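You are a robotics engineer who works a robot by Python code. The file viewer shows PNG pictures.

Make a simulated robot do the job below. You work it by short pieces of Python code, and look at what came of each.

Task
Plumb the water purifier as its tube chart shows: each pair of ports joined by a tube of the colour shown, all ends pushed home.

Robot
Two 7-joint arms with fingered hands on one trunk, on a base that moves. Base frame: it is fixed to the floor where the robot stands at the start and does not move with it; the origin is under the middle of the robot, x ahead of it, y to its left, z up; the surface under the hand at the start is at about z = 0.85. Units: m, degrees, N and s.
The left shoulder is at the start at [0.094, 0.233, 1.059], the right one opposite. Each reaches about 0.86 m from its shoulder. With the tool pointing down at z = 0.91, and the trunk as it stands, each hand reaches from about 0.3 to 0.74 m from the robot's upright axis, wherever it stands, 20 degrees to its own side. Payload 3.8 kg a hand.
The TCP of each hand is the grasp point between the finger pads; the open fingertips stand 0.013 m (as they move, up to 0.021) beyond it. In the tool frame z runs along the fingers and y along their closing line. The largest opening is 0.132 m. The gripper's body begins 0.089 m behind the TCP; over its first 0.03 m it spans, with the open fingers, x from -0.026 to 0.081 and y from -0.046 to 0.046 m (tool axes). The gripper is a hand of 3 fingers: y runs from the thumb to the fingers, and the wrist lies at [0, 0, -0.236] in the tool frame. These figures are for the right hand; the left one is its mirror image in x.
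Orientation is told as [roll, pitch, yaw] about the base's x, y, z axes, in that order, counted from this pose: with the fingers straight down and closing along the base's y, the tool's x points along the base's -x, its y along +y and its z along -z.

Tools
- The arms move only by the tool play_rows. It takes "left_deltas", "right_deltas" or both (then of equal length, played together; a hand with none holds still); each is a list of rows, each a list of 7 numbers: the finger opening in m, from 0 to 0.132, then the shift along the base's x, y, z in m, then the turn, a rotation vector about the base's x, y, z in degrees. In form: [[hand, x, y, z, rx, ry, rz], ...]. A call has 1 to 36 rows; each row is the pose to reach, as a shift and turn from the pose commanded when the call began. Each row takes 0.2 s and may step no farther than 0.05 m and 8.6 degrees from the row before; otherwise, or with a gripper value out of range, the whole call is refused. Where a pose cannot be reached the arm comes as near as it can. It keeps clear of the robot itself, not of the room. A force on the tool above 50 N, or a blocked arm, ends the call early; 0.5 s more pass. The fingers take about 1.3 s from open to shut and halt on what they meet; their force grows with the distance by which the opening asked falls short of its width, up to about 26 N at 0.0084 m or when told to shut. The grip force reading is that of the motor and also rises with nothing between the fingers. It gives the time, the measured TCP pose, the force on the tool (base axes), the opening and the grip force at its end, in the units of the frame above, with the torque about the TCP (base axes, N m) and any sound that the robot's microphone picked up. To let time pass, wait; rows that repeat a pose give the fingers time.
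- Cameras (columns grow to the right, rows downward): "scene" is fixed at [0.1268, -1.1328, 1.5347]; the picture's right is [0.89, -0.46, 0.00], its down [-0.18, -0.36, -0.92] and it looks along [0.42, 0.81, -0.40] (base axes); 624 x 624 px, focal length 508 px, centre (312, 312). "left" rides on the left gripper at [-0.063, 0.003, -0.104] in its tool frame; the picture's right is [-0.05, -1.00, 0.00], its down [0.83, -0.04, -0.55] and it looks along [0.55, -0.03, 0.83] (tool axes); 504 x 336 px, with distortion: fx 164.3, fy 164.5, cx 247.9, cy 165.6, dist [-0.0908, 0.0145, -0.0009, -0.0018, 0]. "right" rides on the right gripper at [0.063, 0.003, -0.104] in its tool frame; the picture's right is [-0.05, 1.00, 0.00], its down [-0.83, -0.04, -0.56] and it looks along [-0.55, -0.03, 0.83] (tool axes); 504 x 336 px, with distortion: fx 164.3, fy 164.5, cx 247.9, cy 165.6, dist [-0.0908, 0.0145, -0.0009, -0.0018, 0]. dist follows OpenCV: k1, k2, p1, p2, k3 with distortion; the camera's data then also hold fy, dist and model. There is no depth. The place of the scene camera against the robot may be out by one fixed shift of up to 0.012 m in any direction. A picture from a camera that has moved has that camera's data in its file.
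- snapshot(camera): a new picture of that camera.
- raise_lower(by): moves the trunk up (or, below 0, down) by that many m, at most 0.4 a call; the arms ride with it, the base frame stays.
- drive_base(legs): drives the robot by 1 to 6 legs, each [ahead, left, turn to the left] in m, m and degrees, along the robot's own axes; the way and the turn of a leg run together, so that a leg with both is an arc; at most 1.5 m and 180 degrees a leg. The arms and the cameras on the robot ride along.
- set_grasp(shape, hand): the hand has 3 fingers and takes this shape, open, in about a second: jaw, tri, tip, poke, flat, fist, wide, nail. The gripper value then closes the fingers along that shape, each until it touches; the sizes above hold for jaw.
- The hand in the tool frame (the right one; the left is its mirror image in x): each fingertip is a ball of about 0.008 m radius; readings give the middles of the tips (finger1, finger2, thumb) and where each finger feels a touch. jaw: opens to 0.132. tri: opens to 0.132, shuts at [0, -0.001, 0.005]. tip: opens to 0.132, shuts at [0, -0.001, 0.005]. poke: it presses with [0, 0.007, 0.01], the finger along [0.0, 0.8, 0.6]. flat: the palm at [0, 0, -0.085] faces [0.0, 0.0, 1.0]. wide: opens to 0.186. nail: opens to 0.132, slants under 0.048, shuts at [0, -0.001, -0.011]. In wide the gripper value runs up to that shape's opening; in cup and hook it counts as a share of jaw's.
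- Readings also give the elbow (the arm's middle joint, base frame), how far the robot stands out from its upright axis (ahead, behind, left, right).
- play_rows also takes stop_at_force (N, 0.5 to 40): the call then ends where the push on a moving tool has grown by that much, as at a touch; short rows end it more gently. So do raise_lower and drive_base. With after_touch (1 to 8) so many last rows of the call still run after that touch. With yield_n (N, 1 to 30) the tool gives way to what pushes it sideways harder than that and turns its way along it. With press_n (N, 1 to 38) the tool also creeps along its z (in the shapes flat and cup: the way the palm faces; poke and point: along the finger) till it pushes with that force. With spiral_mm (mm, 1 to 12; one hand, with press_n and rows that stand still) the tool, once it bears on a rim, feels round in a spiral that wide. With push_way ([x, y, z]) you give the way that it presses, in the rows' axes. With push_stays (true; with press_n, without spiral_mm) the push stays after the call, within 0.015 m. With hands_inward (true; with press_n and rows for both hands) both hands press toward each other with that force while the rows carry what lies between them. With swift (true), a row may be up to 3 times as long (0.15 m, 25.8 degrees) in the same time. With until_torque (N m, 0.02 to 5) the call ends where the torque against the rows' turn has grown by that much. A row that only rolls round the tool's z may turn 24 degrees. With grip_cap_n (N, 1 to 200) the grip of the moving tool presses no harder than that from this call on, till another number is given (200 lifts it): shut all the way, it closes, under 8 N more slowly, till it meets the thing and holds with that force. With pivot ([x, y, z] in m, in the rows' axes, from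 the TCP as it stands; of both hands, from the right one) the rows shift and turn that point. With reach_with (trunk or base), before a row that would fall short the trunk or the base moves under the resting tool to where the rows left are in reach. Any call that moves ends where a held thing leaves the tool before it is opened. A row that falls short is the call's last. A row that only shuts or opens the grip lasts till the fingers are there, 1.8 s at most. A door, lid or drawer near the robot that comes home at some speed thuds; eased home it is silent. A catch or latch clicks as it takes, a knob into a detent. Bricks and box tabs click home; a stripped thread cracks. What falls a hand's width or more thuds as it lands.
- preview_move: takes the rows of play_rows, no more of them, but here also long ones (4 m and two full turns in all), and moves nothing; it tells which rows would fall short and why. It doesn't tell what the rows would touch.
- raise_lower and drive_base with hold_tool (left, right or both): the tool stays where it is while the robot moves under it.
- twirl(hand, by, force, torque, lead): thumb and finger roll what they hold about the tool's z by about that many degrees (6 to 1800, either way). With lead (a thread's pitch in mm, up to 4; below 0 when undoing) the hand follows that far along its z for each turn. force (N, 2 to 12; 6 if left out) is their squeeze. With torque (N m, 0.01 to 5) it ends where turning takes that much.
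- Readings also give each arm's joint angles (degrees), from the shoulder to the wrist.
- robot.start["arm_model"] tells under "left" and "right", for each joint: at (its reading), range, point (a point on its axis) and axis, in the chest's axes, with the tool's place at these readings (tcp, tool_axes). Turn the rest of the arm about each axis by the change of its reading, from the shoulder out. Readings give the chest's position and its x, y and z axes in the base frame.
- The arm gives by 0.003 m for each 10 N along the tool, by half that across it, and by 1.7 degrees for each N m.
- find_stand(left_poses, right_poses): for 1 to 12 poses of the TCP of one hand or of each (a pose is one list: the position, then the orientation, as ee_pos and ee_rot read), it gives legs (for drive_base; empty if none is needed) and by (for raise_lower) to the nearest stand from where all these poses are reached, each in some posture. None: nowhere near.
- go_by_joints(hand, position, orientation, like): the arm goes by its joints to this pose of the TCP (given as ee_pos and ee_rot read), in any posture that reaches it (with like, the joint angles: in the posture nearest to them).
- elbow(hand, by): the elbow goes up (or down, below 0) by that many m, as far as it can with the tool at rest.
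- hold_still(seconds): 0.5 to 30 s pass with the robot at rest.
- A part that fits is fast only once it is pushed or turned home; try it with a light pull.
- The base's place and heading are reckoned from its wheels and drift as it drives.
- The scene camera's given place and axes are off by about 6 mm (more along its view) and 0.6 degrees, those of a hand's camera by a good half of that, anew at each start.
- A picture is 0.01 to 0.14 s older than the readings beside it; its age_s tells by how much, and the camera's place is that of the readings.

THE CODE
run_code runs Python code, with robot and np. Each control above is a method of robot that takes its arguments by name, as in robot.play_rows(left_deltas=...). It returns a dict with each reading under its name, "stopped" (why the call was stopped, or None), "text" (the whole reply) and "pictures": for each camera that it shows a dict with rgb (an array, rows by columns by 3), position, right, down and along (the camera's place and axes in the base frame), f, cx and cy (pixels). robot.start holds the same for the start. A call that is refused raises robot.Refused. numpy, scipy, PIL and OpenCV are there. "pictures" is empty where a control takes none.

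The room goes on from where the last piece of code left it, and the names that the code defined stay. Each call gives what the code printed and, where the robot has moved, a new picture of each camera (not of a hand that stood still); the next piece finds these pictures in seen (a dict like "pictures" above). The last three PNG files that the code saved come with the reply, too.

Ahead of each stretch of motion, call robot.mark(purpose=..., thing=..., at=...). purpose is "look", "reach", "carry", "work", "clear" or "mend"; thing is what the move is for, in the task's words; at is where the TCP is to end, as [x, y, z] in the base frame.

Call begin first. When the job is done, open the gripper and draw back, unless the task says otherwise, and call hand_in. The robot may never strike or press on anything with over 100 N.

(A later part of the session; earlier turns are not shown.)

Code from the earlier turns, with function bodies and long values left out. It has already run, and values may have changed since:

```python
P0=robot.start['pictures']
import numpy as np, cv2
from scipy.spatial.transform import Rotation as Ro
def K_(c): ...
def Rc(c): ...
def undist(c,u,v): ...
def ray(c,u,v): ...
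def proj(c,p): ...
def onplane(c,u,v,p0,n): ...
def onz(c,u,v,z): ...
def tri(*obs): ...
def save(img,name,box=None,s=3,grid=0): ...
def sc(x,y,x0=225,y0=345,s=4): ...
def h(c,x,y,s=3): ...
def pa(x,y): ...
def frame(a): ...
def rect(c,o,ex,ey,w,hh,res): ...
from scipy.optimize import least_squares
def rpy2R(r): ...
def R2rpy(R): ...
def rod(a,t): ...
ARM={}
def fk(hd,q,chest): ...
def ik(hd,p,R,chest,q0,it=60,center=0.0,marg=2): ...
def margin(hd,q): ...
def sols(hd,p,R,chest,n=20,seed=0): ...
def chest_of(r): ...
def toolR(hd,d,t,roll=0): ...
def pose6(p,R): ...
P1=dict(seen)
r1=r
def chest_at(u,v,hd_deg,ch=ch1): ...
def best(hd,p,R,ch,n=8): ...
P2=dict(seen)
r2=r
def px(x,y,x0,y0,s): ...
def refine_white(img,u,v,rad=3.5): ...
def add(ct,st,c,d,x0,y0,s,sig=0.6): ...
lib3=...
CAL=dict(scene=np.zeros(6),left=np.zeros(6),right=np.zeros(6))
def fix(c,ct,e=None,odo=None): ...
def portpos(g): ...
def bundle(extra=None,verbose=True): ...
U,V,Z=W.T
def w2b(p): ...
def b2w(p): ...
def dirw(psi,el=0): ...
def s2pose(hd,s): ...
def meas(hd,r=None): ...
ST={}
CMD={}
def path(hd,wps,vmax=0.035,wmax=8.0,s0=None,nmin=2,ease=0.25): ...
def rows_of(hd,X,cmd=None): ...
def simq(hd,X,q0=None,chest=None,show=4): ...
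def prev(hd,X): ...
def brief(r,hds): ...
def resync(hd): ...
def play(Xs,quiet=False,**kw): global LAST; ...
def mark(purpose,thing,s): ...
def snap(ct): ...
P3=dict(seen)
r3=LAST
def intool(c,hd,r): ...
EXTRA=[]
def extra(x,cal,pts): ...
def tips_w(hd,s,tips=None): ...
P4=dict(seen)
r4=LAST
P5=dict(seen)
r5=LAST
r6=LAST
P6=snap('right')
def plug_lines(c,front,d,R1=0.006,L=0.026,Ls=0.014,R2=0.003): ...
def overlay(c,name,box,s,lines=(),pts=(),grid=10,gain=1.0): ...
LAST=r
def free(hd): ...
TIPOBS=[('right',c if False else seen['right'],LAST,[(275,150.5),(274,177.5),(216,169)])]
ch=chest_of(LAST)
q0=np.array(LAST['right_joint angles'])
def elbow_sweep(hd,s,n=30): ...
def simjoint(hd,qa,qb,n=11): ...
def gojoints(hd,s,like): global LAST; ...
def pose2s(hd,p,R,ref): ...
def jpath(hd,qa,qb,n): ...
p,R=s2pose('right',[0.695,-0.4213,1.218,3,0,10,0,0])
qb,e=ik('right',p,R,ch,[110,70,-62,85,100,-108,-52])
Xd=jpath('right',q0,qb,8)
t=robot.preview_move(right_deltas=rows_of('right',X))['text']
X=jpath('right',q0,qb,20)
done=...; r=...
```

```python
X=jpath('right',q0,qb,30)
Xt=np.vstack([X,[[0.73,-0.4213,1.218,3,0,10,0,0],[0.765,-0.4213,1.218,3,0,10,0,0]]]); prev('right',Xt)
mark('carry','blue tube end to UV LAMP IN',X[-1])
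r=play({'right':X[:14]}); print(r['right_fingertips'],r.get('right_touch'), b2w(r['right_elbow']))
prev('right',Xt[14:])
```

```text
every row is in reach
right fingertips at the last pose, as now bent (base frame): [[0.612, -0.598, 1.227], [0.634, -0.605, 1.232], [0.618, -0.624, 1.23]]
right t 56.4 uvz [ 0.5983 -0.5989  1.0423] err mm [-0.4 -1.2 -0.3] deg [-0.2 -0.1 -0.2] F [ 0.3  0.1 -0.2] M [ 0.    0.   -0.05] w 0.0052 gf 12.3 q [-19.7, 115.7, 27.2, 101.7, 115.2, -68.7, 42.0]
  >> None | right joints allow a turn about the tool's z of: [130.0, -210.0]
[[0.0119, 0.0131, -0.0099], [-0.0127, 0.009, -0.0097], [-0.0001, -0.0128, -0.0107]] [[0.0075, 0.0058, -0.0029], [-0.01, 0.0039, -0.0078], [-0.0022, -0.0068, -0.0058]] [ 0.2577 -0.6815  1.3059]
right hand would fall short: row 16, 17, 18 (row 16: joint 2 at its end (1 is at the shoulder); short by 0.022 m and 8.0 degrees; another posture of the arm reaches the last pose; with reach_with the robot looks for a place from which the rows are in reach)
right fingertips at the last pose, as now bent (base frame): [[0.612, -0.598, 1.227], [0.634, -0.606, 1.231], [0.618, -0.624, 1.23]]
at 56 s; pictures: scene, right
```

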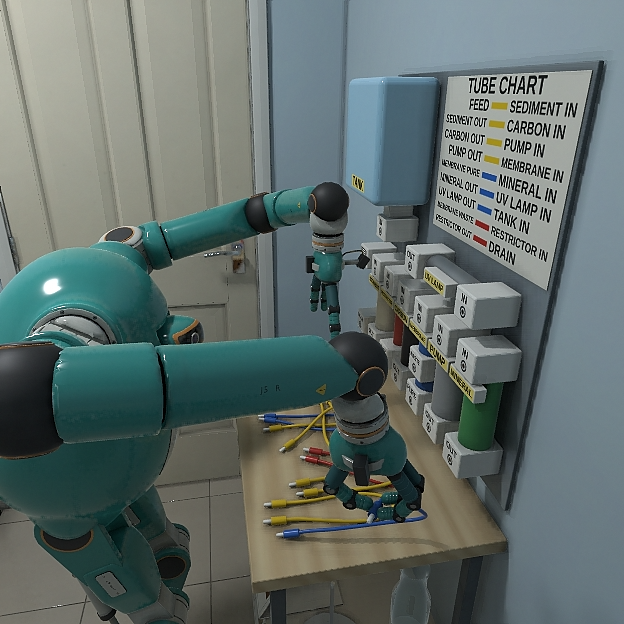

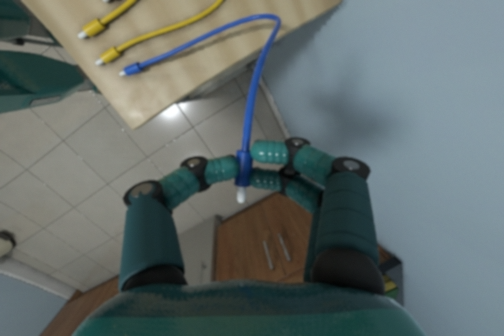

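```python
c=fix(seen['right'],'right'); p,R=meas('right'); tp=[p+R@np.array(t) for t in LAST['right_fingertips']]
overlay(c,'a.png',(195,125,295,215),11,[],proj(c,tp),gain=1.4)
save(seen['scene']['rgb'],'b.png',(265,450,445,570),6,10)
r=robot.elbow(hand='right',by=-0.08); LAST=r; brief(r,['right']); print(r['right_fingertips'],r.get('right_touch'), b2w(r['right_elbow']))
prev('right',Xt[14:])
```

```text
right t 58.3 uvz [ 0.5988 -0.5987  1.0423] err mm [ 0.  -1.  -0.3] deg [-0.2 -0.1 -0.2] F [ 0.2  0.7 -0.8] M [-0.02  0.04 -0.01] w 0.0052 gf 12.0 q [-18.7, 114.8, 27.9, 102.0, 114.4, -69.9, 42.6]
  >> None | right hand out of reach, approached as far as the arm can: row 1
[[0.0119, 0.0131, -0.0099], [-0.0127, 0.009, -0.0097], [-0.0001, -0.0128, -0.0107]] [[0.0073, 0.0061, -0.0031], [-0.0103, 0.004, -0.0078], [-0.0016, -0.0068, -0.0058]] [ 0.2586 -0.6817  1.3027]
right hand would fall short: row 16, 17, 18 (row 16: joint 2 at its end (1 is at the shoulder); short by 0.019 m and 6.0 degrees; another posture of the arm reaches the last pose; with reach_with the robot looks for a place from which the rows are in reach)
right fingertips at the last pose, as now bent (base frame): [[0.612, -0.598, 1.227], [0.634, -0.606, 1.231], [0.618, -0.624, 1.23]]
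at 58 s; pictures: scene, a.png, b.png
```

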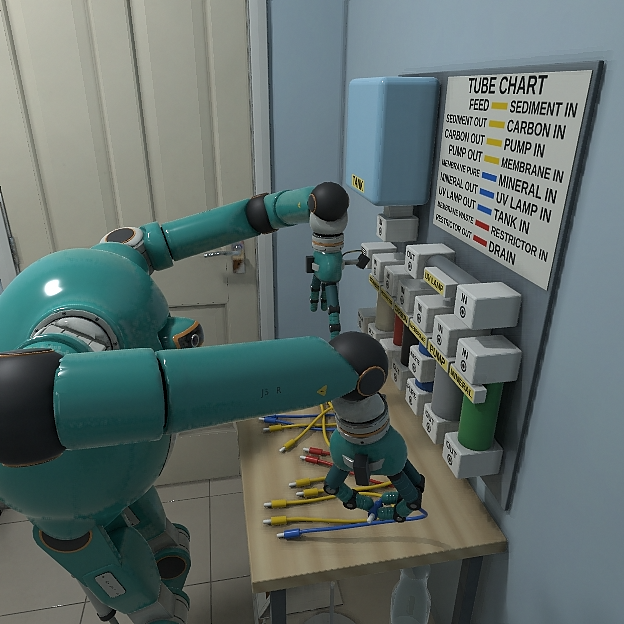

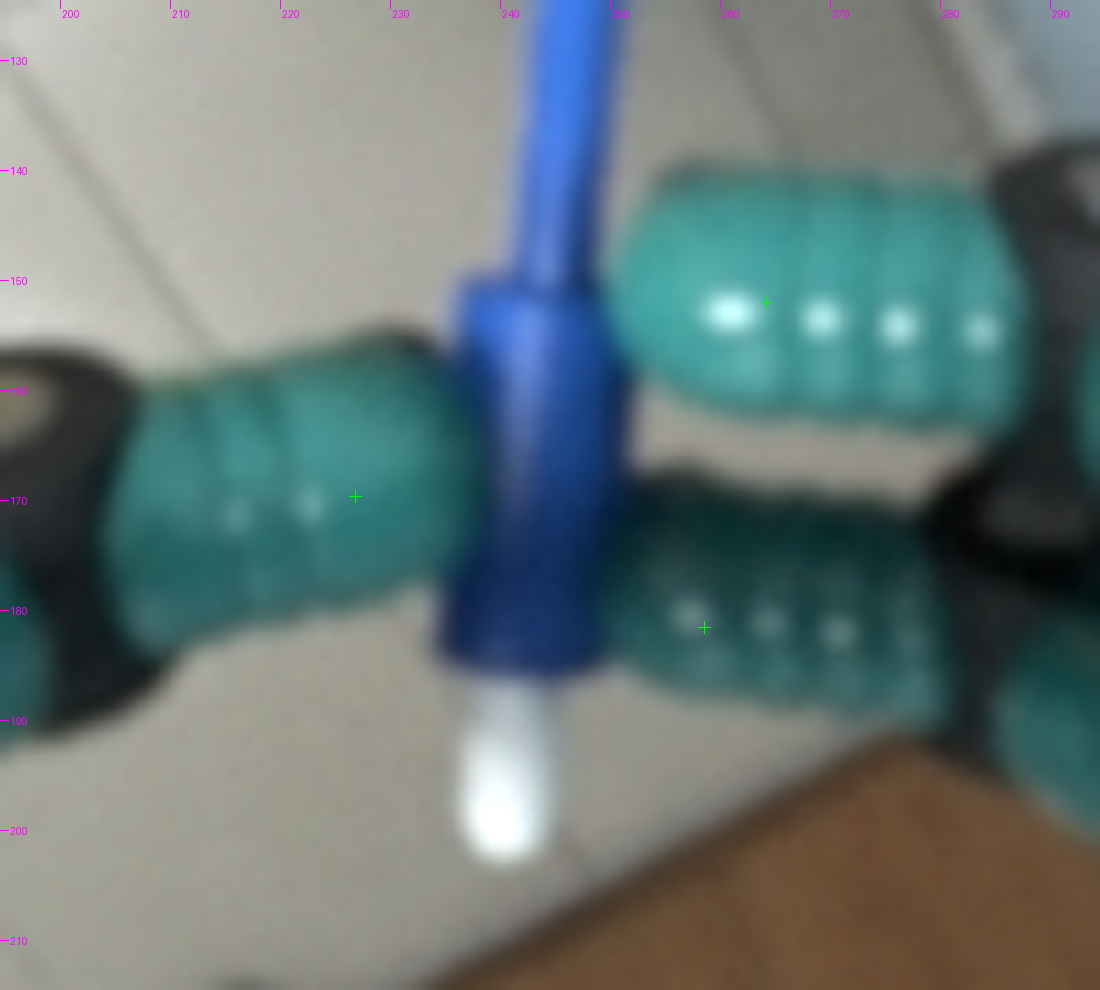

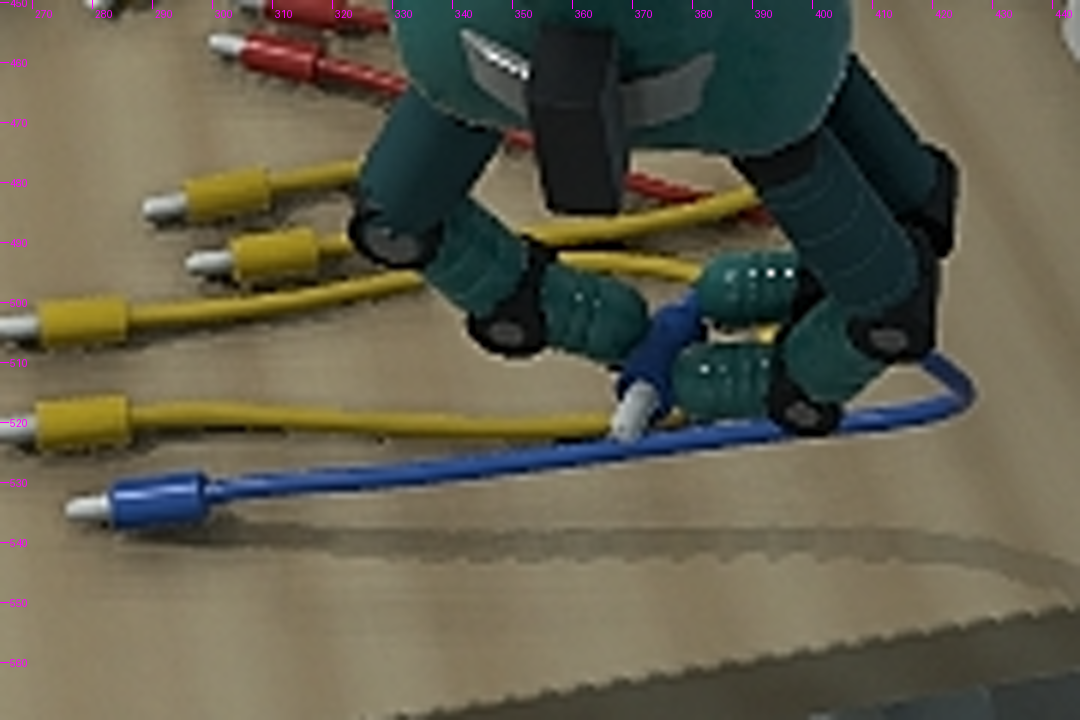

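```python
cR=snap('right'); cS=snap('scene'); r7=LAST
TIPOBS.append(('right',cR,r7,[(262,151),(260,179),(226.5,167.5)]))
def extra(x,cal,pts):
    o=[]
    for ct,c,k,off,u,v,sg in EXTRA:
        o+=list((proj(fix(c,ct,cal[ct]),pts[k]+off)-[u,v])/sg)
    for ct,c,r,ps in TIPOBS:
        cc=intool(fix(c,ct,cal[ct]),ct,r); o+=list(((proj(cc,r[ct+'_fingertips'])-np.array(ps))/1.5).ravel())
    for c,r,hd,i,uv in STIP:
        p,R=meas(hd,r); o+=list((proj(fix(c,'scene',cal['scene']),p+R@np.array(r[hd+'_fingertips'][i]))-uv)/1.0)
    return o
STIP=[(cS,r7,'right',0,px(735,287,265,450,6)),(cS,r7,'right',1,px(715,380,265,450,6)),(cS,r7,'right',2,px(612,327,265,450,6))]
exec(lib3.replace("x[33]-0.007)/0.0015","x[33]-0.006)/0.001").replace("ZT=[0.85,0.005]","ZT=[0.8503,0.0004]"))
x,cal,pts=bundle(extra); CAL.update(cal); G=x[21:33].copy(); PORT=portpos(G); print(np.array(extra(x,cal,pts)).round(1))
c=fix(cR,'right'); cs=fix(cS,'scene'); p,R=meas('right')
tip,e1=tri((c,239.8,199.5),(cs,*px(625,428,265,450,6))); print(R.T@(tip-p),e1)
fr,e2=tri((c,241.2,184.5),(cs,*px(645,385,265,450,6))); print(R.T@(fr-p),e2)
re_,e3=tri((c,244.3,150.5),(cs,*px(690,310,265,450,6))); print(R.T@(re_-p),e3)
dd=tip-re_; print(np.linalg.norm(dd),R.T@dd/np.linalg.norm(dd))
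tp=[p+R@np.array(t) for t in LAST['right_fingertips']]
overlay(c,'a.png',(195,125,295,215),11,plug_lines(c,fr,dd,L=0.025,Ls=0.015),proj(c,tp),gain=1.4)
overlay(cs,'b.png',(345,480,410,535),16,plug_lines(cs,fr,dd,L=0.025,Ls=0.015),proj(cs,tp),gain=1.4)
```

```text
scene [-8.2236  4.3458 -8.096 ] [-0.1808 -0.4126 -0.6587]
left [ 1.2426 -2.8423  2.6897] [-0.1009  0.2207  0.3047]
right [ 1.863   1.4101 -1.1913] [-0.005   0.3478  0.2068]
odo [-2.7097  3.3358] -0.20993388853273443 table 0.8505875237232345
grid -15.699343013404468 [ 0.7773  0.0938  0.09    0.9686  1.1483  1.0435 -0.0167  1.2464 -0.2018 -0.4205  1.2274]
rms 0.6238331565912513
   scene 2 drain [0.3838 1.2704]
   right 1 feed [-0.8468 -0.0173]
[ 1.3 -0.8  1.  -0.8 -0.5  0.5 -0.7  0.2 -0.6  0.2 -1.   2.1 -1.7  1.1  0.4 -1.5 -0.7 -0.3  0.2 -1.3  1.7  0.4 -0.8  1.5  0.3  1.3  1.6  0.3 -0.7  1.2  0.6
 -0.8]
[-0.0269 -0.0062 -0.0133] [0.0002, 0.0002]
[-0.0144 -0.0042 -0.0105] [0.0002, 0.0002]
[ 0.0101  0.0004 -0.0035] [0.0006, 0.0006]
0.03884660210674343 [-0.9529 -0.168  -0.2527]
at 58 s; pictures: a.png, b.png
```

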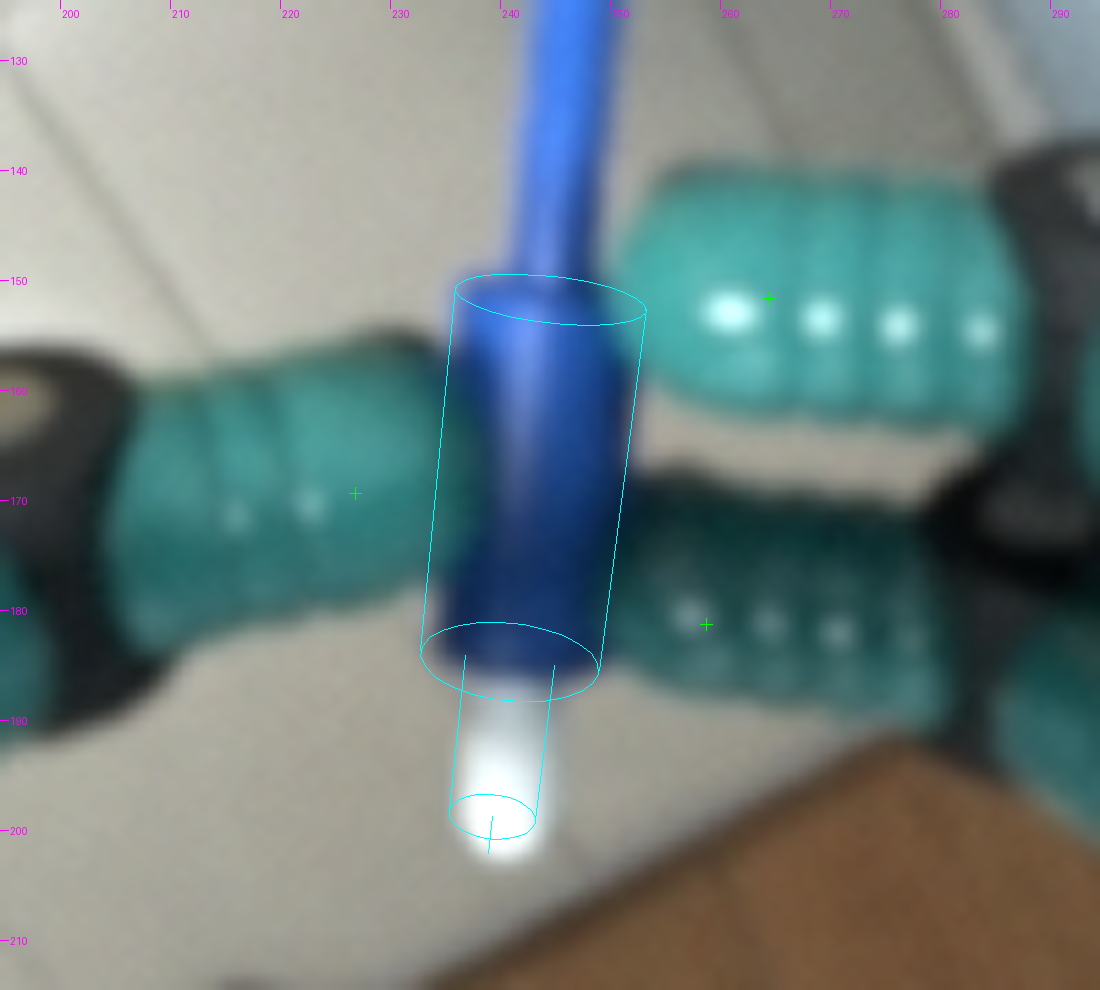

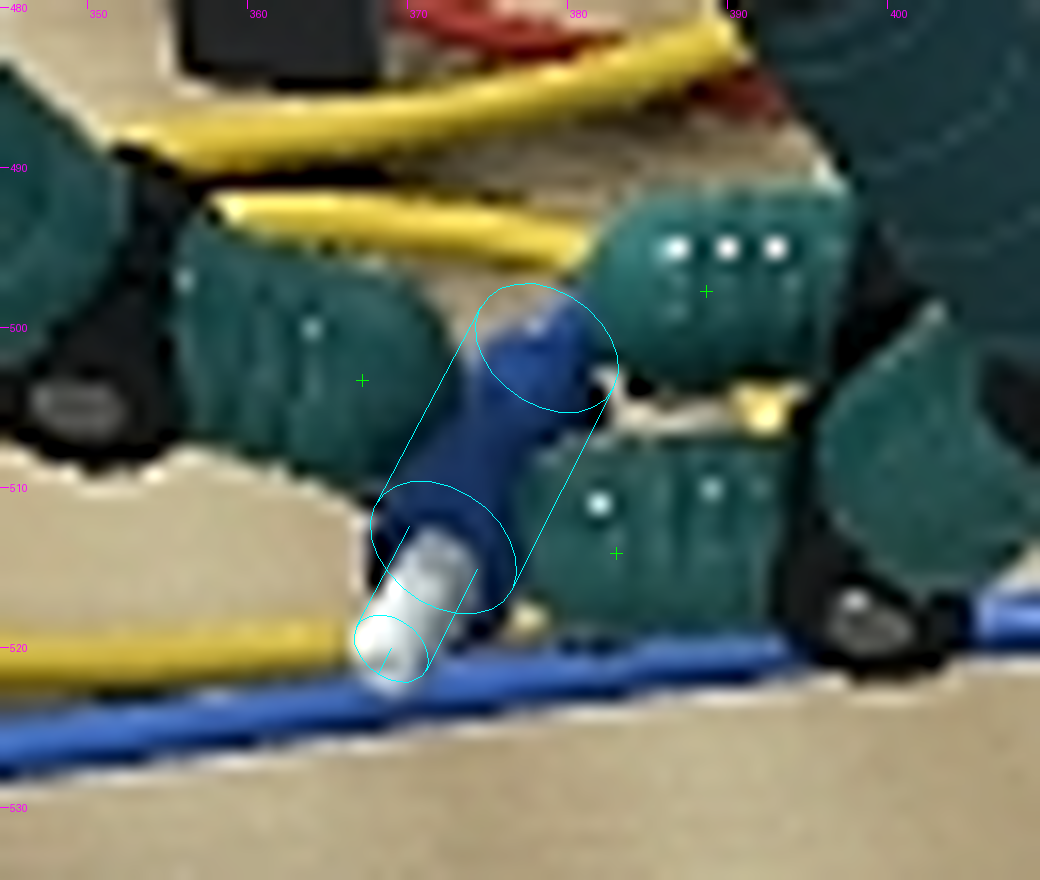

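```python
def selfmotion(hd,s,q,n=60,sign=-1):
    p,R=s2pose(hd,s); ch=chest_of(LAST); q,e=ik(hd,p,R,ch,q); out=[]; last=None; rr=ARM[hd]['rng']
    for i in range(n):
        P,T,pts,axs=fk(hd,q,ch); J=np.vstack([np.cross(axs,P-pts).T,0.25*axs.T]); nv=np.linalg.svd(J)[2][-1]
        if last is None:
            dz=fk(hd,q+nv*1.0,ch)[2][3][2]-pts[3][2]; nv=nv*np.sign(dz)*sign
        elif nv@last<0: nv=-nv
        last=nv; out.append(np.r_[q,pts[3][2]]); q,e=ik(hd,p,R,ch,q+nv*4)
        if margin(hd,q)<2.5: break
    return np.array(out)
qn=np.array(LAST['right_joint angles']); print(ST['right'])
for du,dv,dz in [(0,0,0),(0.02,0,0),(0.04,0.02,0.02),(-0.02,0,0),(-0.02,-0.02,0),(0.03,0.04,0.04)]:
    s=ST['right'].copy(); s[:3]+=[du,dv,dz]; o=selfmotion('right',s,qn); print((du,dv,dz)); print(o[::6][:,[0,1,2,7]].round(2).tolist())
```

```text
[   0.5987   -0.5977    1.0426 -114.2326  -14.9551    5.        8.2192    0.    ]
(0, 0, 0)
[[-19.05, 115.27, 27.8, 1.3], [-35.12, 113.84, 45.27, 1.29], [-51.65, 113.26, 62.52, 1.29]]
(0.02, 0, 0)
[[-23.0, 121.8, 26.68, 1.32], [-37.29, 118.56, 44.43, 1.31], [-52.89, 117.12, 62.08, 1.3]]
(0.04, 0.02, 0.02)
[[-24.11, 128.64, 26.89, 1.35], [-36.49, 124.05, 44.37, 1.32], [-50.96, 121.79, 62.22, 1.31]]
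(-0.02, 0, 0)
[[-15.02, 108.22, 29.22, 1.27], [2.73, 104.99, 14.39, 1.26], [15.63, 93.64, 10.98, 1.2], [23.24, 80.03, 15.06, 1.13]]
(-0.02, -0.02, 0)
[[-14.81, 106.59, 29.2, 1.27], [2.89, 101.64, 16.15, 1.24], [15.31, 89.78, 14.37, 1.18], [23.5, 76.61, 18.44, 1.11]]
(0.03, 0.04, 0.04)
[[-20.53, 127.09, 29.25, 1.35], [-33.73, 122.96, 46.85, 1.33], [-48.63, 121.0, 64.63, 1.31]]
at 58 s; pictures: none, as the robot has not moved
```

```python
free('right'); s=ST['right'].copy(); s[0]-=0.025; s[1]-=0.005
mark('carry','blue tube end to UV LAMP IN',s)
r=play({'right':path('right',[s],vmax=0.015)},grip_cap_n=18); print(r['right_fingertips'],r.get('right_touch'))
r=robot.elbow(hand='right',by=-0.11); LAST=r; brief(r,['right']); print(r['right_fingertips'],r.get('right_touch'), b2w(r['right_elbow']))
free('right')
X=path('right',[[0.63,-0.52,1.14,-60,-5,5,3,0],[0.70,-0.4213,1.225,8,0,5,0,0]],vmax=0.03,wmax=7); prev('right',np.vstack([X,[[0.765,-0.4213,1.225,8,0,5,0,0]]]))
```

```text
right t 59.3 uvz [ 0.5734 -0.6032  1.0433] err mm [-0.4  0.5  1. ] deg [-0.1 -0.3  0.1] F [-0.5 -0.8 -1. ] M [-0.04  0.03 -0.01] w 0.0043 gf 17.8 q [-15.0, 105.5, 31.1, 106.5, 107.6, -78.0, 45.0]
  >> None | right joints allow a turn about the tool's z of: [120.0, -220.0]
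[[0.0116, 0.0123, -0.01], [-0.0127, 0.009, -0.0097], [-0.0001, -0.0128, -0.0107]] [[0.0063, 0.0068, -0.0033], [-0.0092, 0.0031, -0.0071], [-0.002, -0.0066, -0.0055]]
right t 61.0 uvz [ 0.5734 -0.6029  1.0438] err mm [-0.4  0.8  1.5] deg [-0.1 -0.3  0.1] F [ 0.5 -0.3 -0.2] M [-0.02  0.    0.03] w 0.0042 gf 17.9 q [18.3, 84.2, 17.2, 108.7, 92.4, -101.9, 49.4]
[[0.0116, 0.0123, -0.01], [-0.0127, 0.009, -0.0097], [-0.0001, -0.0128, -0.0107]] [[0.007, 0.0067, -0.0027], [-0.0098, 0.0036, -0.0086], [-0.002, -0.0065, -0.0051]] [ 0.2666 -0.7074  1.1466]
every row is in reach
right fingertips at the last pose, as now bent (base frame): [[0.612, -0.598, 1.233], [0.635, -0.605, 1.235], [0.62, -0.625, 1.236]]
at 61 s; pictures: scene, right
```

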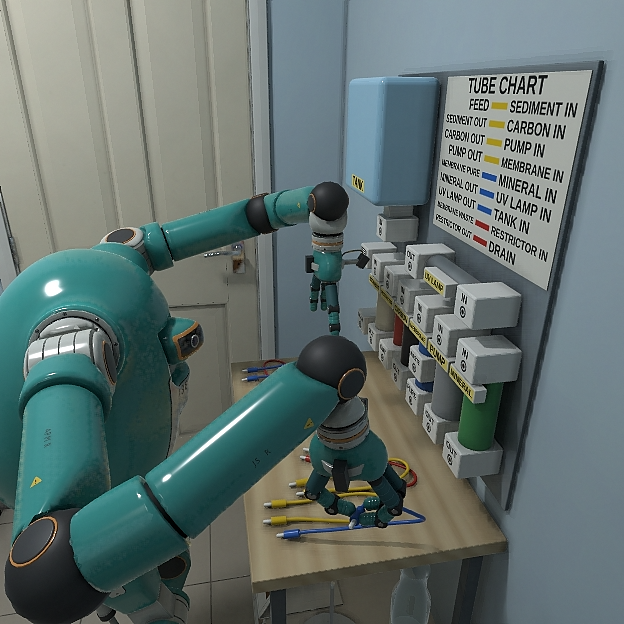

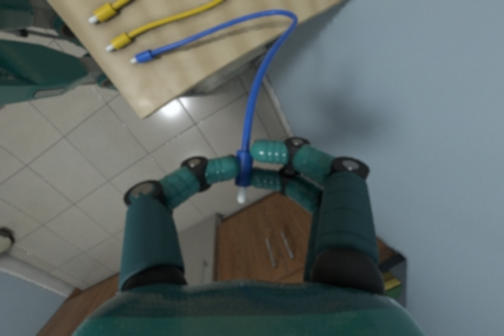

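```python
X=path('right',[[0.61,-0.55,1.16,-75,-8,5,4,0],[0.705,-0.4225,1.222,8,0,5,0,0]],vmax=0.025,wmax=6.5)
mark('carry','blue tube end to UV LAMP IN',X[-1])
r=play({'right':X}); print(r['right_fingertips'],r.get('right_touch')); free('right')
```

```text
right t 65.9 uvz [ 0.7054 -0.4223  1.221 ] err mm [ 0.4  0.2 -1. ] deg [-0.2 -0.1  0.1] F [ 0.7  0.3 -1.5] M [ 0.01 -0.01  0.  ] w 0.0041 gf 18.4 q [118.4, 66.8, -74.8, 73.4, 107.1, -107.7, -62.2]
  >> None | right joints allow a turn about the tool's z of: [240.0, -110.0]
[[0.0116, 0.0123, -0.01], [-0.0127, 0.009, -0.0097], [-0.0001, -0.0128, -0.0107]] [[0.0068, 0.0074, -0.0033], [-0.01, 0.0042, -0.0084], [-0.0013, -0.0069, -0.0056]]
at 66 s; pictures: scene, right
```

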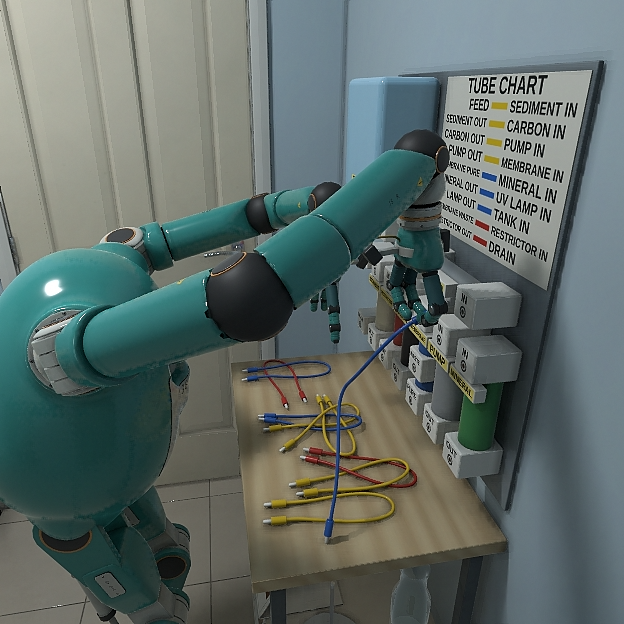

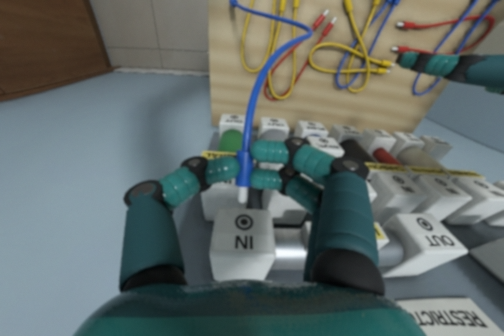

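```python
P8=dict(seen); r8=LAST
c=fix(P8['right'],'right'); cs=fix(P8['scene'],'scene')
overlay(c,'a.png',(195,140,295,260),9,[],proj(c,[PORT['uv_in']]*2),gain=1.2)
overlay(cs,'b.png',(385,275,495,345),12,[],proj(cs,[PORT['uv_in'],PORT['min_in']]),gain=1.3)
overlay(c,'c.png',(200,100,504,290),5,[],proj(c,list(PORT.values())),gain=1.2)
```

```text
at 66 s; pictures: a.png, b.png, c.png
```

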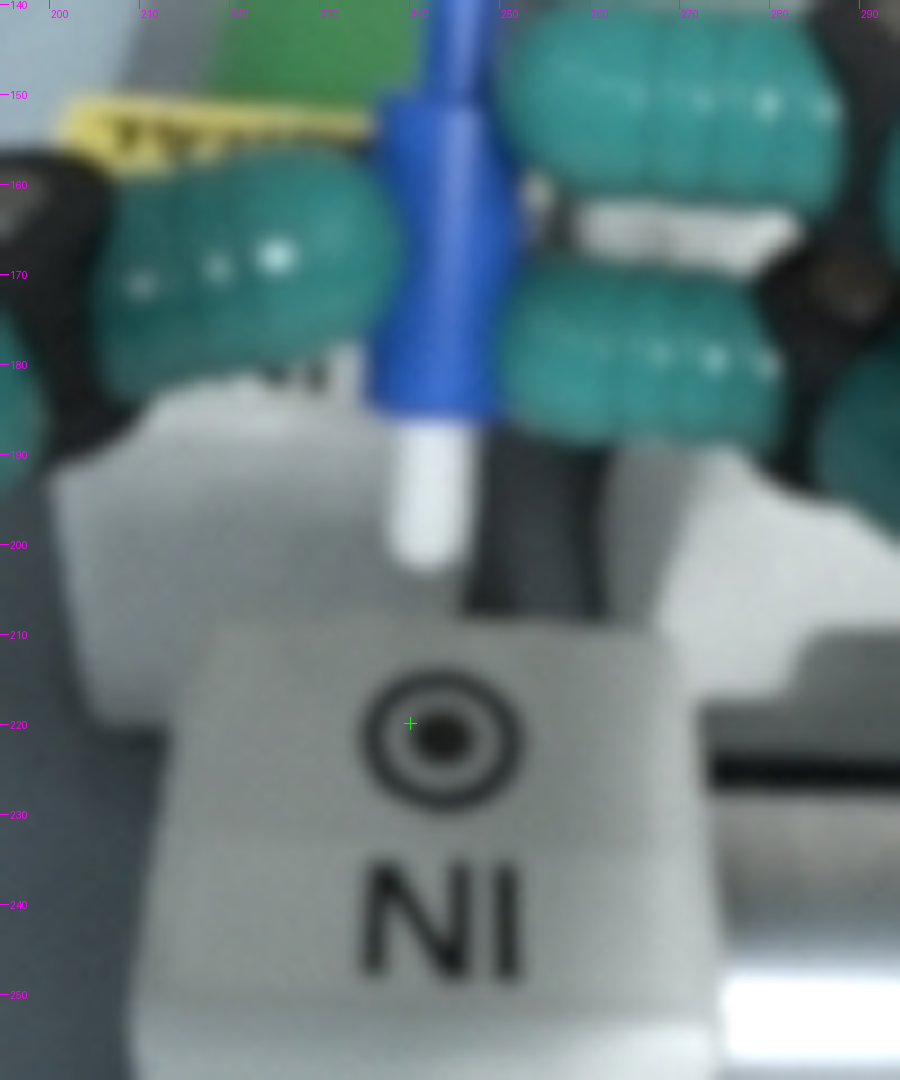

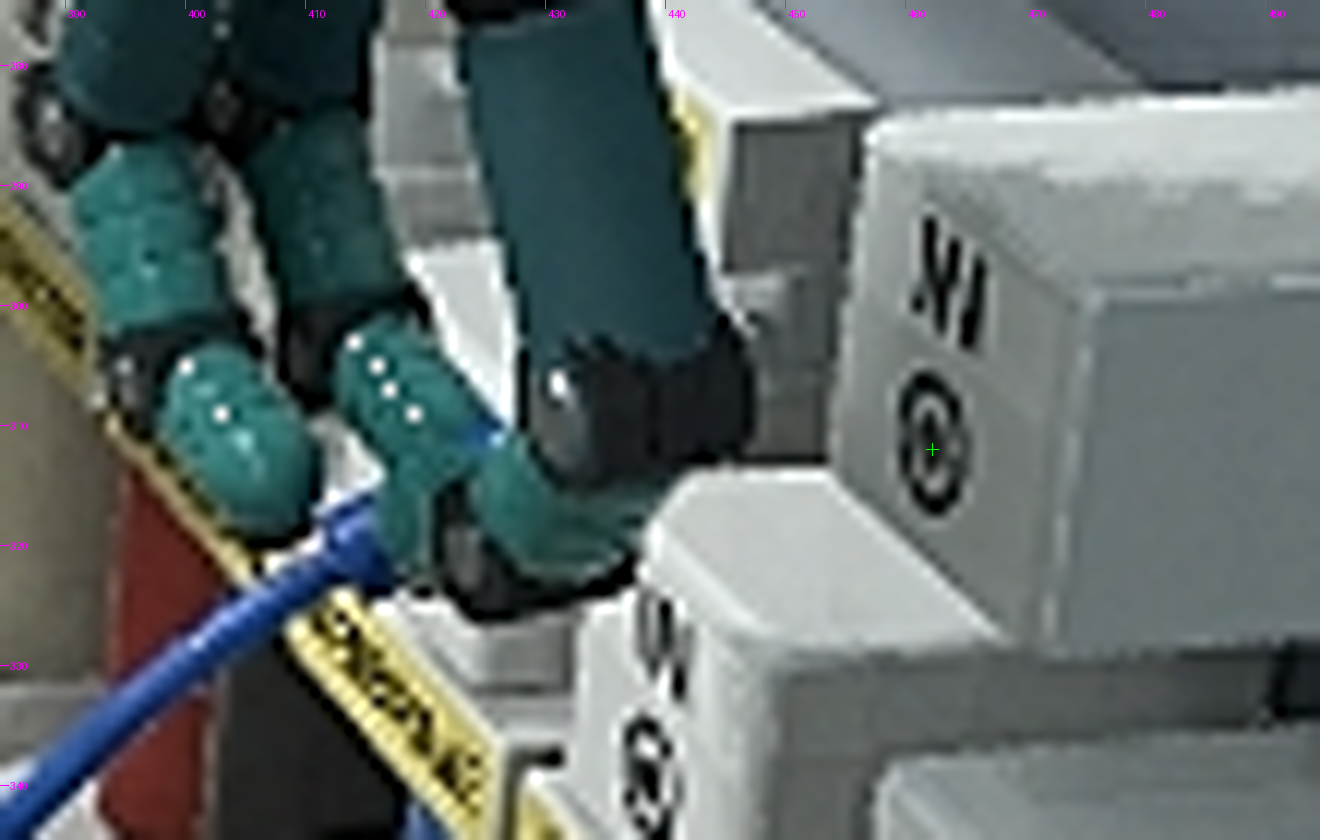

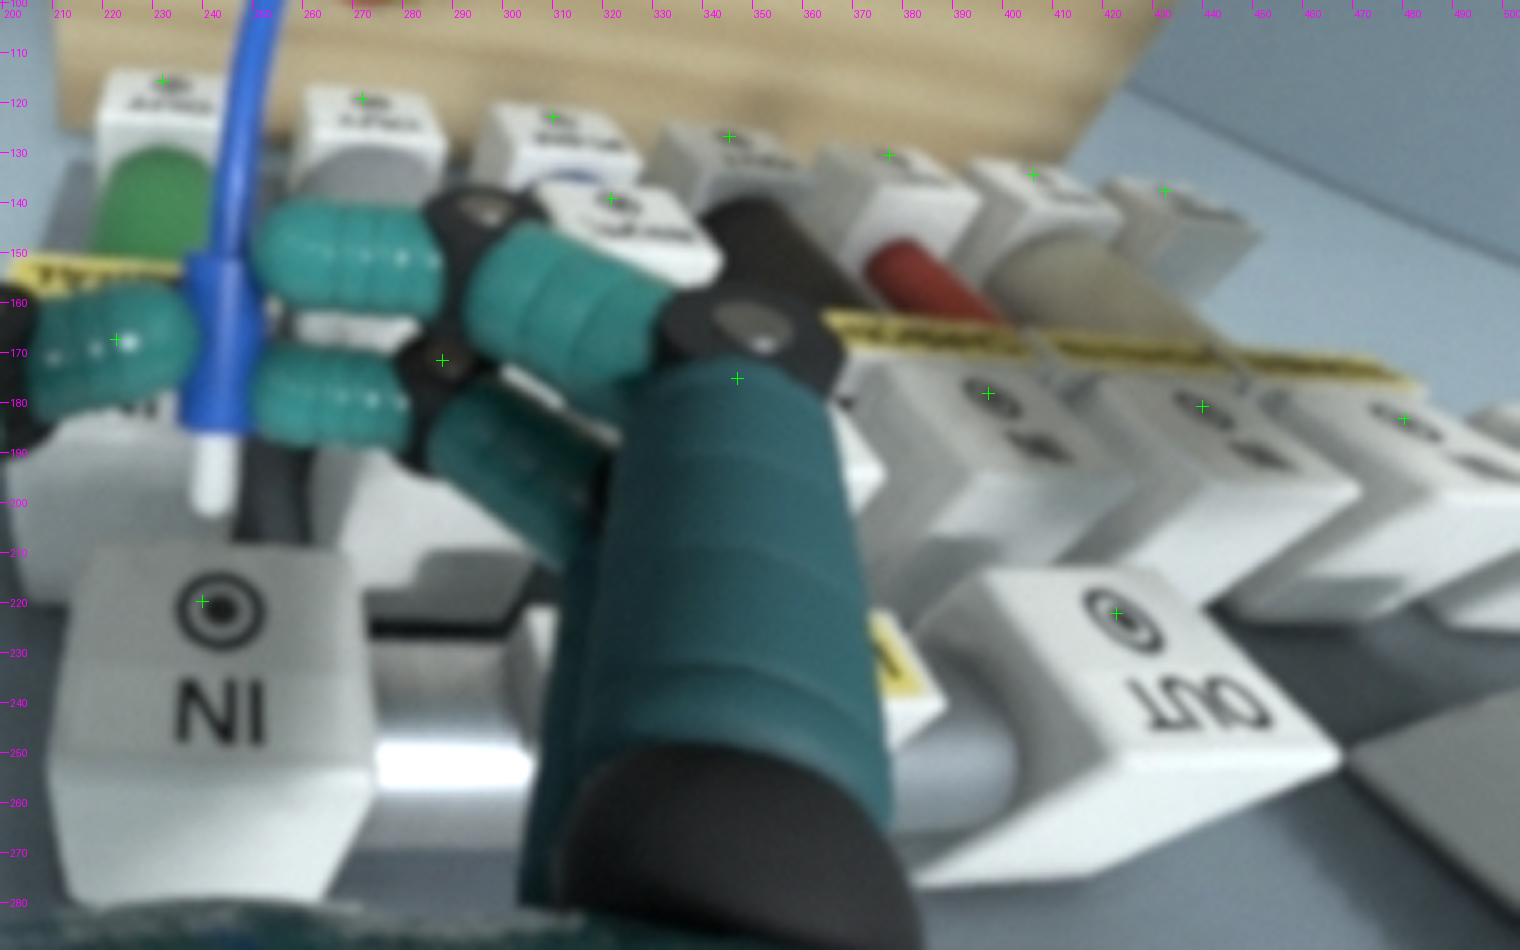

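```python
add('right',2,P8['right'],dict(min_out=(172,86),pump_out=(370,103),pure=(561,120),car_out=(737,141),res_out=(897,159),sed_out=(1040,177),waste=(618,205),car_in=(990,400),res_in=(1203,411),sed_in=(1405,421),uv_out=(1123,621)),200,100,5,0.4)
add('right',2,P8['right'],dict(uv_in=(442,740)),195,140,9,0.25)
TIPOBS.append(('right',P8['right'],r8,[(261.5,151),(260,179),(227,167.5)]))
STIP.append((P8['scene'],r8,'right',0,px(258,472,385,275,12)))
def recal(verbose=True):
    global x,cal,pts,G,PORT
    x,cal,pts=bundle(extra,verbose); CAL.update(cal); G=x[21:33].copy(); PORT=portpos(G)
recal(); print(np.array(extra(x,cal,pts)).round(1))
print({k:b2w(v).round(4) for k,v in PORT.items()})
c=fix(P8['right'],'right'); cs=fix(P8['scene'],'scene'); p,R=meas('right')
print(proj(c,PORT['uv_in']),px(442,740,195,140,9))
ct=intool(c,'right',r8)
# plug in the tool frame from sizes
for nm,uv,z in [('tip',(242.0,199.0),-0.013),('tip',(242.0,199.0),-0.017),('front',(243.0,185.5),-0.010),('rear',(244.7,150.7),-0.003)]:
    print(nm,onplane(ct,*uv,[0,0,z],[0,0,1]))
re_,e3=tri((c,244.7,150.7),(cs,*px(350,550,385,275,12))); print(R.T@(re_-p),e3)
print([b2w(onplane(cs,*px(*q,385,275,12),re_,V)) for q in [(350,550),(240,620),(10,815)]])
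```

```text
scene [ -7.7411   2.0148 -12.6094] [-0.1801 -0.4875 -0.702 ]
left [-0.5752 -2.175   1.2733] [-0.1054  0.1407  0.2016]
right [ 1.5302  1.2123 -2.7331] [-0.0854  0.4011  0.1739]
odo [-3.5839  4.3178] -0.08659505741676815 table 0.8503163809294118
grid -15.595118956697167 [ 0.7785  0.0983  0.0905  0.9684  1.149   1.0436 -0.0122  1.248  -0.1987 -0.4185  1.2288]
rms 0.7270164432381936
   scene 2 drain [0.4575 1.2439]
   right 1 feed [-1.5424 -0.369 ]
   right 1 drain [-1.2838 -0.7149]
[ 0.8 -0.6  0.8 -0.5 -0.4  0.7 -0.4  0.4 -0.6  0.4 -1.1  2.  -1.2  1.   0.5 -1.2 -0.6 -0.4  0.6 -1.3  1.7  0.6 -0.7  1.4  0.7  1.3  0.7 -0.9 -1.2 -0.2 -0.3
 -0.5  1.2  0.9 -1.1  1.7  0.4 -0.2  0.1 -0.3]
{'feed': array([0.7784, 0.099 , 1.149 ]), 'sed_in': array([0.7785, 0.0085, 1.149 ]), 'res_in': array([ 0.7785, -0.0821,  1.149 ]), 'car_in': array([ 0.7786, -0.1726,  1.149 ]), 'mem_in': array([ 0.7787, -0.2631,  1.149 ]), 'pump_in': array([ 0.7788, -0.3537,  1.149 ]), 'min_in': array([ 0.7789, -0.4442,  1.149 ]), 'drain': array([0.7784, 0.099 , 0.9684]), 'sed_out': array([0.7785, 0.0085, 0.9684]), 'res_out': array([ 0.7785, -0.0821,  0.9684]), 'car_out': array([ 0.7786, -0.1726,  0.9684]), 'pure': array([ 0.7787, -0.2631,  0.9684]), 'pump_out': array([ 0.7788, -0.3537,  0.9684]), 'min_out': array([ 0.7789, -0.4442,  0.9684]), 'waste': array([ 0.7787, -0.2631,  1.0436]), 'tank_in': array([ 0.7785, -0.0115,  1.248 ]), 'uv_out': array([ 0.7786, -0.198 ,  1.2288]), 'uv_in': array([ 0.7788, -0.4178,  1.2288])}
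[243.6428 221.8206] (243.66666666666666, 221.77777777777777)
tip [-0.0297 -0.0041 -0.013 ]
tip [-0.0257 -0.0038 -0.017 ]
front [-0.0184 -0.0026 -0.01  ]
rear [ 0.0077  0.0002 -0.003 ]
[ 0.0065  0.     -0.0024] [0.0008, 0.0008]
[array([ 0.6994, -0.4232,  1.2232]), array([ 0.6858, -0.4232,  1.2148]), array([ 0.6576, -0.4232,  1.1902])]
at 66 s; pictures: none, as the robot has not moved
```

```python
def tcp_for(hd,tip_tool,tip_w,ang):
    s=np.r_[0,0,0,ang,0]; R=s2pose(hd,s)[1]; s[:3]=np.array(tip_w)-b2w(R@np.array(tip_tool)); return s
TIP=np.array([-0.0272,-0.0039,-0.0155]); pw=b2w(PORT['uv_in'])
s=tcp_for('right',TIP,pw+[-0.009,0,0],[6.5,0,0,0]); print(s)
mark('carry','blue tube end to UV LAMP IN',s)
r=play({'right':path('right',[s],vmax=0.012)}); print(r['right_fingertips'],r.get('right_touch'))
P9={k:snap(k) for k in ('right','scene')}; r9=LAST
c=fix(P9['right'],'right'); cs=fix(P9['scene'],'scene'); p,R=meas('right')
overlay(c,'a.png',(205,160,285,240),12,[],proj(c,[PORT['uv_in'],p+R@TIP]),gain=1.3)
overlay(cs,'b.png',(415,275,495,345),12,[],proj(cs,[PORT['uv_in'],p+R@TIP]),gain=1.3)
```

```text
[ 0.7424 -0.417   1.2133  6.5     0.      0.      0.      0.    ]
right t 68.7 uvz [ 0.7419 -0.4166  1.2157] err mm [-0.5  0.4  2.4] deg [-0.3 -0.2 -0.3] F [-0.6  0.3  0.1] M [ 0.02 -0.01 -0.05] w 0.0041 gf 17.7 q [120.5, 56.1, -81.7, 54.0, 107.5, -110.0, -70.3]
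  >> None | right joints allow a turn about the tool's z of: [250.0, -100.0]
[[0.0116, 0.0123, -0.01], [-0.0127, 0.009, -0.0097], [-0.0001, -0.0128, -0.0107]] [[0.0064, 0.0059, -0.0026], [-0.0097, 0.0033, -0.0089], [-0.0019, -0.0075, -0.0053]]
at 69 s; pictures: scene, right, a.png, b.png
```

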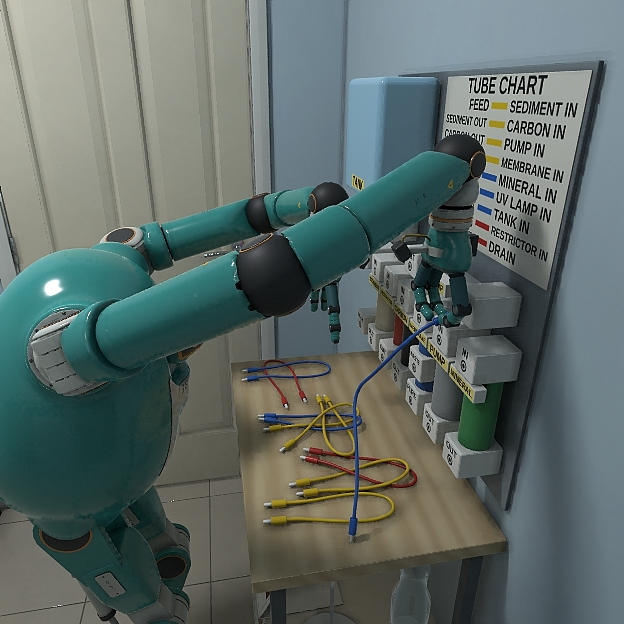

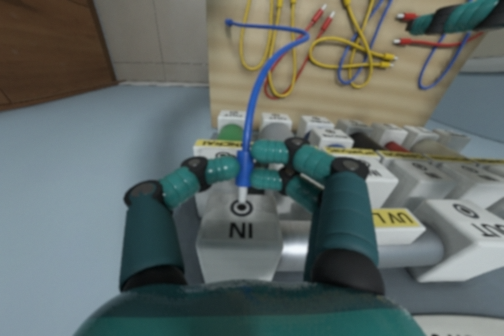

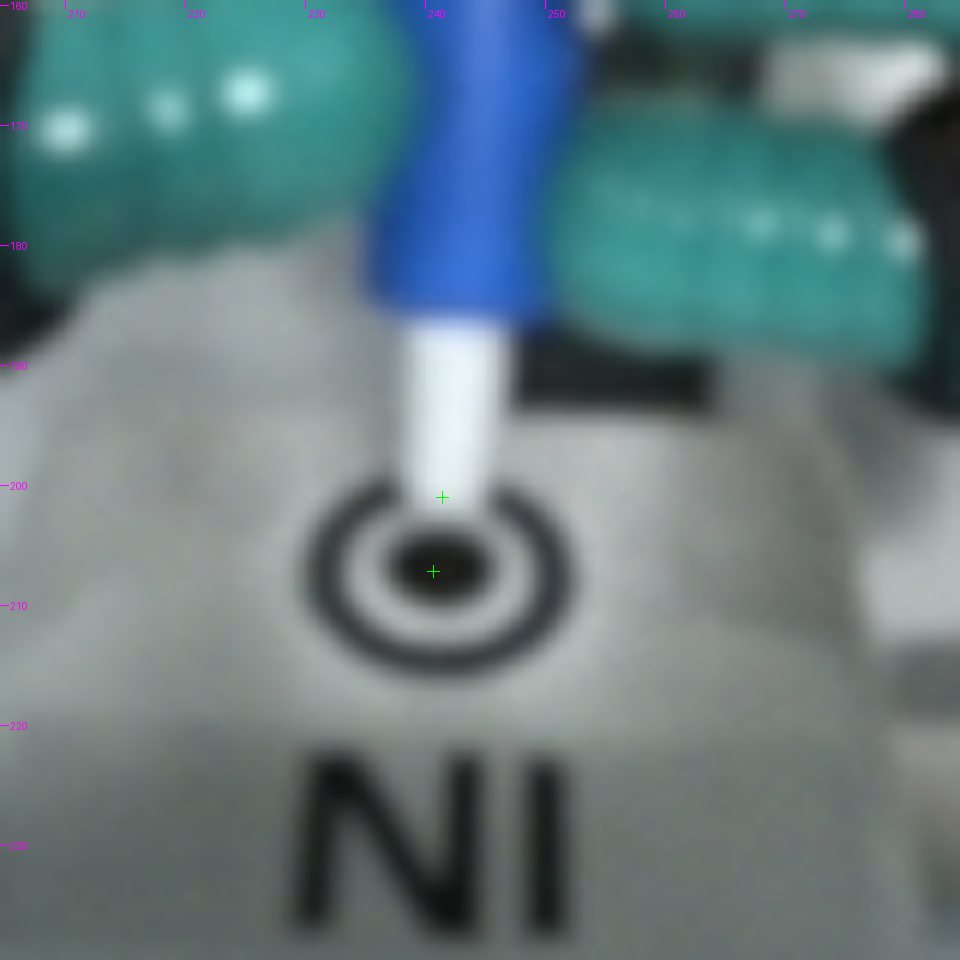

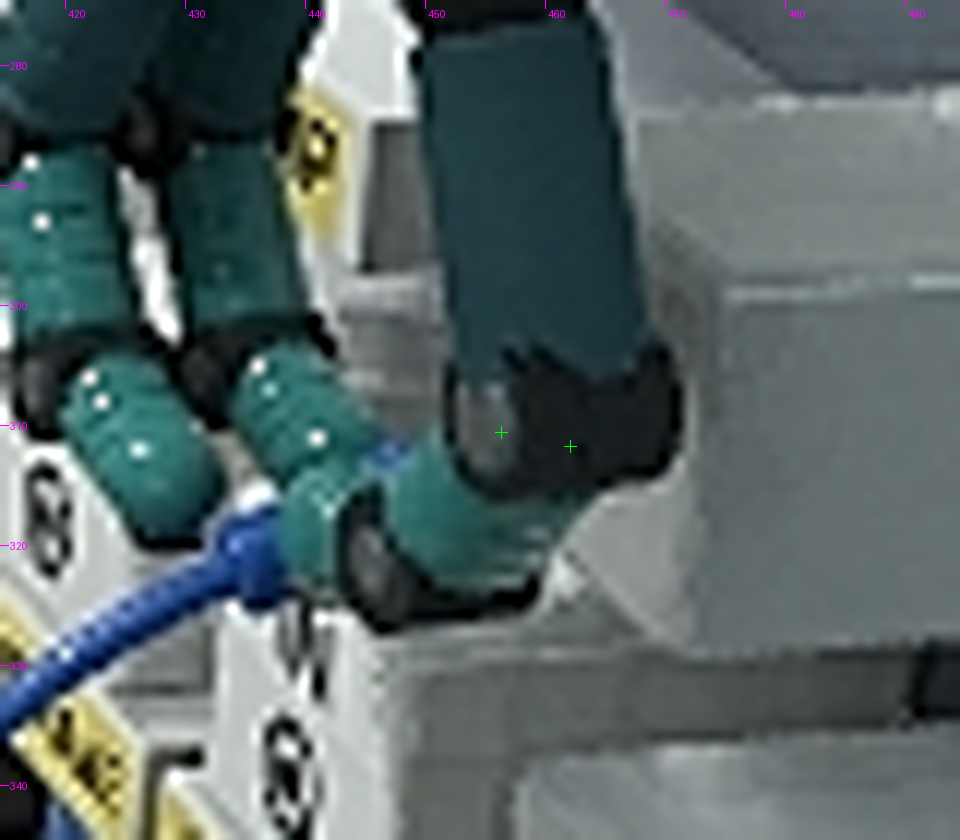

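```python
def snap(ct):
    global LAST
    r=robot.snapshot(camera=ct)
    if 'right_ee_pos' in r: LAST=r
    return r['pictures'][ct]
c=snap('right'); print(list(LAST.keys())[:6]); brief(LAST,['right'])
p,R=meas('right'); print(b2w(p+R@TIP),pw, proj(fix(c,'right'),p+R@TIP), c['position'], P9['right']['position'])
```

```text
['stopped', 'text', 'clock', 'left_ee_pos', 'left_ee_rot', 'left_contact_force']
right t 68.7 uvz [ 0.7419 -0.4166  1.2157] err mm [-0.5  0.4  2.4] deg [-0.3 -0.2 -0.3] F [-0.6  0.3  0.1] M [ 0.02 -0.01 -0.05] w 0.0041 gf 17.7 q [120.5, 56.1, -81.7, 54.0, 107.5, -110.0, -70.3]
  >> None | right joints allow a turn about the tool's z of: [250.0, -100.0]
[ 0.7693 -0.4175  1.2313] [ 0.7788 -0.4178  1.2288] [241.4266 201.0214] [ 0.5411 -0.5876  1.3153] [ 0.5411 -0.5876  1.3153]
at 69 s; pictures: none, as the robot has not moved
```

```python
prs=[(P0['right'],robot.start),(P1['right'],r1),(P2['right'],r2),(P3['right'],r3),(P4['right'],r4),(P5['right'],r5),(P6,r6)]+[(o[1],o[2]) for o in TIPOBS]+[(P9['right'],r9)]
A=[]
for c_,r_ in prs:
    t=intool(c_,'right',r_); A.append(np.r_[t['position']*1000,np.degrees(Ro.from_matrix(Rc(t)).as_rotvec())]); print(A[-1].round(2))
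A=np.array(A); print(A.mean(0),A.std(0))
for c_,r_ in [(P0['left'],robot.start),(P1['left'],r1),(P2['left'],r2)]:
    t=intool(c_,'left',r_); print(t['position']*1000,np.degrees(Ro.from_matrix(Rc(t)).as_rotvec()))
```

```text
[  61.12    3.52 -103.81  -25.9   -27.16   89.99]
[  61.03    3.71 -102.31  -25.83  -27.21   90.  ]
[  63.38    2.39 -102.69  -25.86  -27.43   89.97]
[  62.16    2.73 -102.66  -25.78  -27.41   90.13]
[  63.68    4.1  -102.47  -26.15  -27.22   89.97]
[  63.38    4.14 -102.7   -26.04  -27.1    90.1 ]
[ 68.65   0.04 -84.55 -29.89 -27.95  90.37]
[  64.48    3.4  -102.61  -25.88  -27.29   90.06]
[  63.4     2.97 -103.35  -25.88  -27.27   90.01]
[  64.39    2.39 -101.73  -25.84  -27.12   90.07]
[  62.93    3.2  -102.41  -25.83  -27.35   90.09]
[ 61.97   3.05 -99.83 -25.85 -27.09  89.98]
[  63.3798    2.9699 -100.929   -26.2278  -27.3009   90.0609] [1.9234 1.0432 5.0227 1.1089 0.2238 0.1068]
[ -63.0157    2.7103 -103.0101] [-25.7463  27.2343 -90.2281]
[ -63.2       1.8782 -102.0969] [-25.9019  27.2437 -90.0631]
[ -62.5495    2.7144 -104.    ] [-25.885   27.0902 -90.0109]
at 69 s; pictures: none, as the robot has not moved
```

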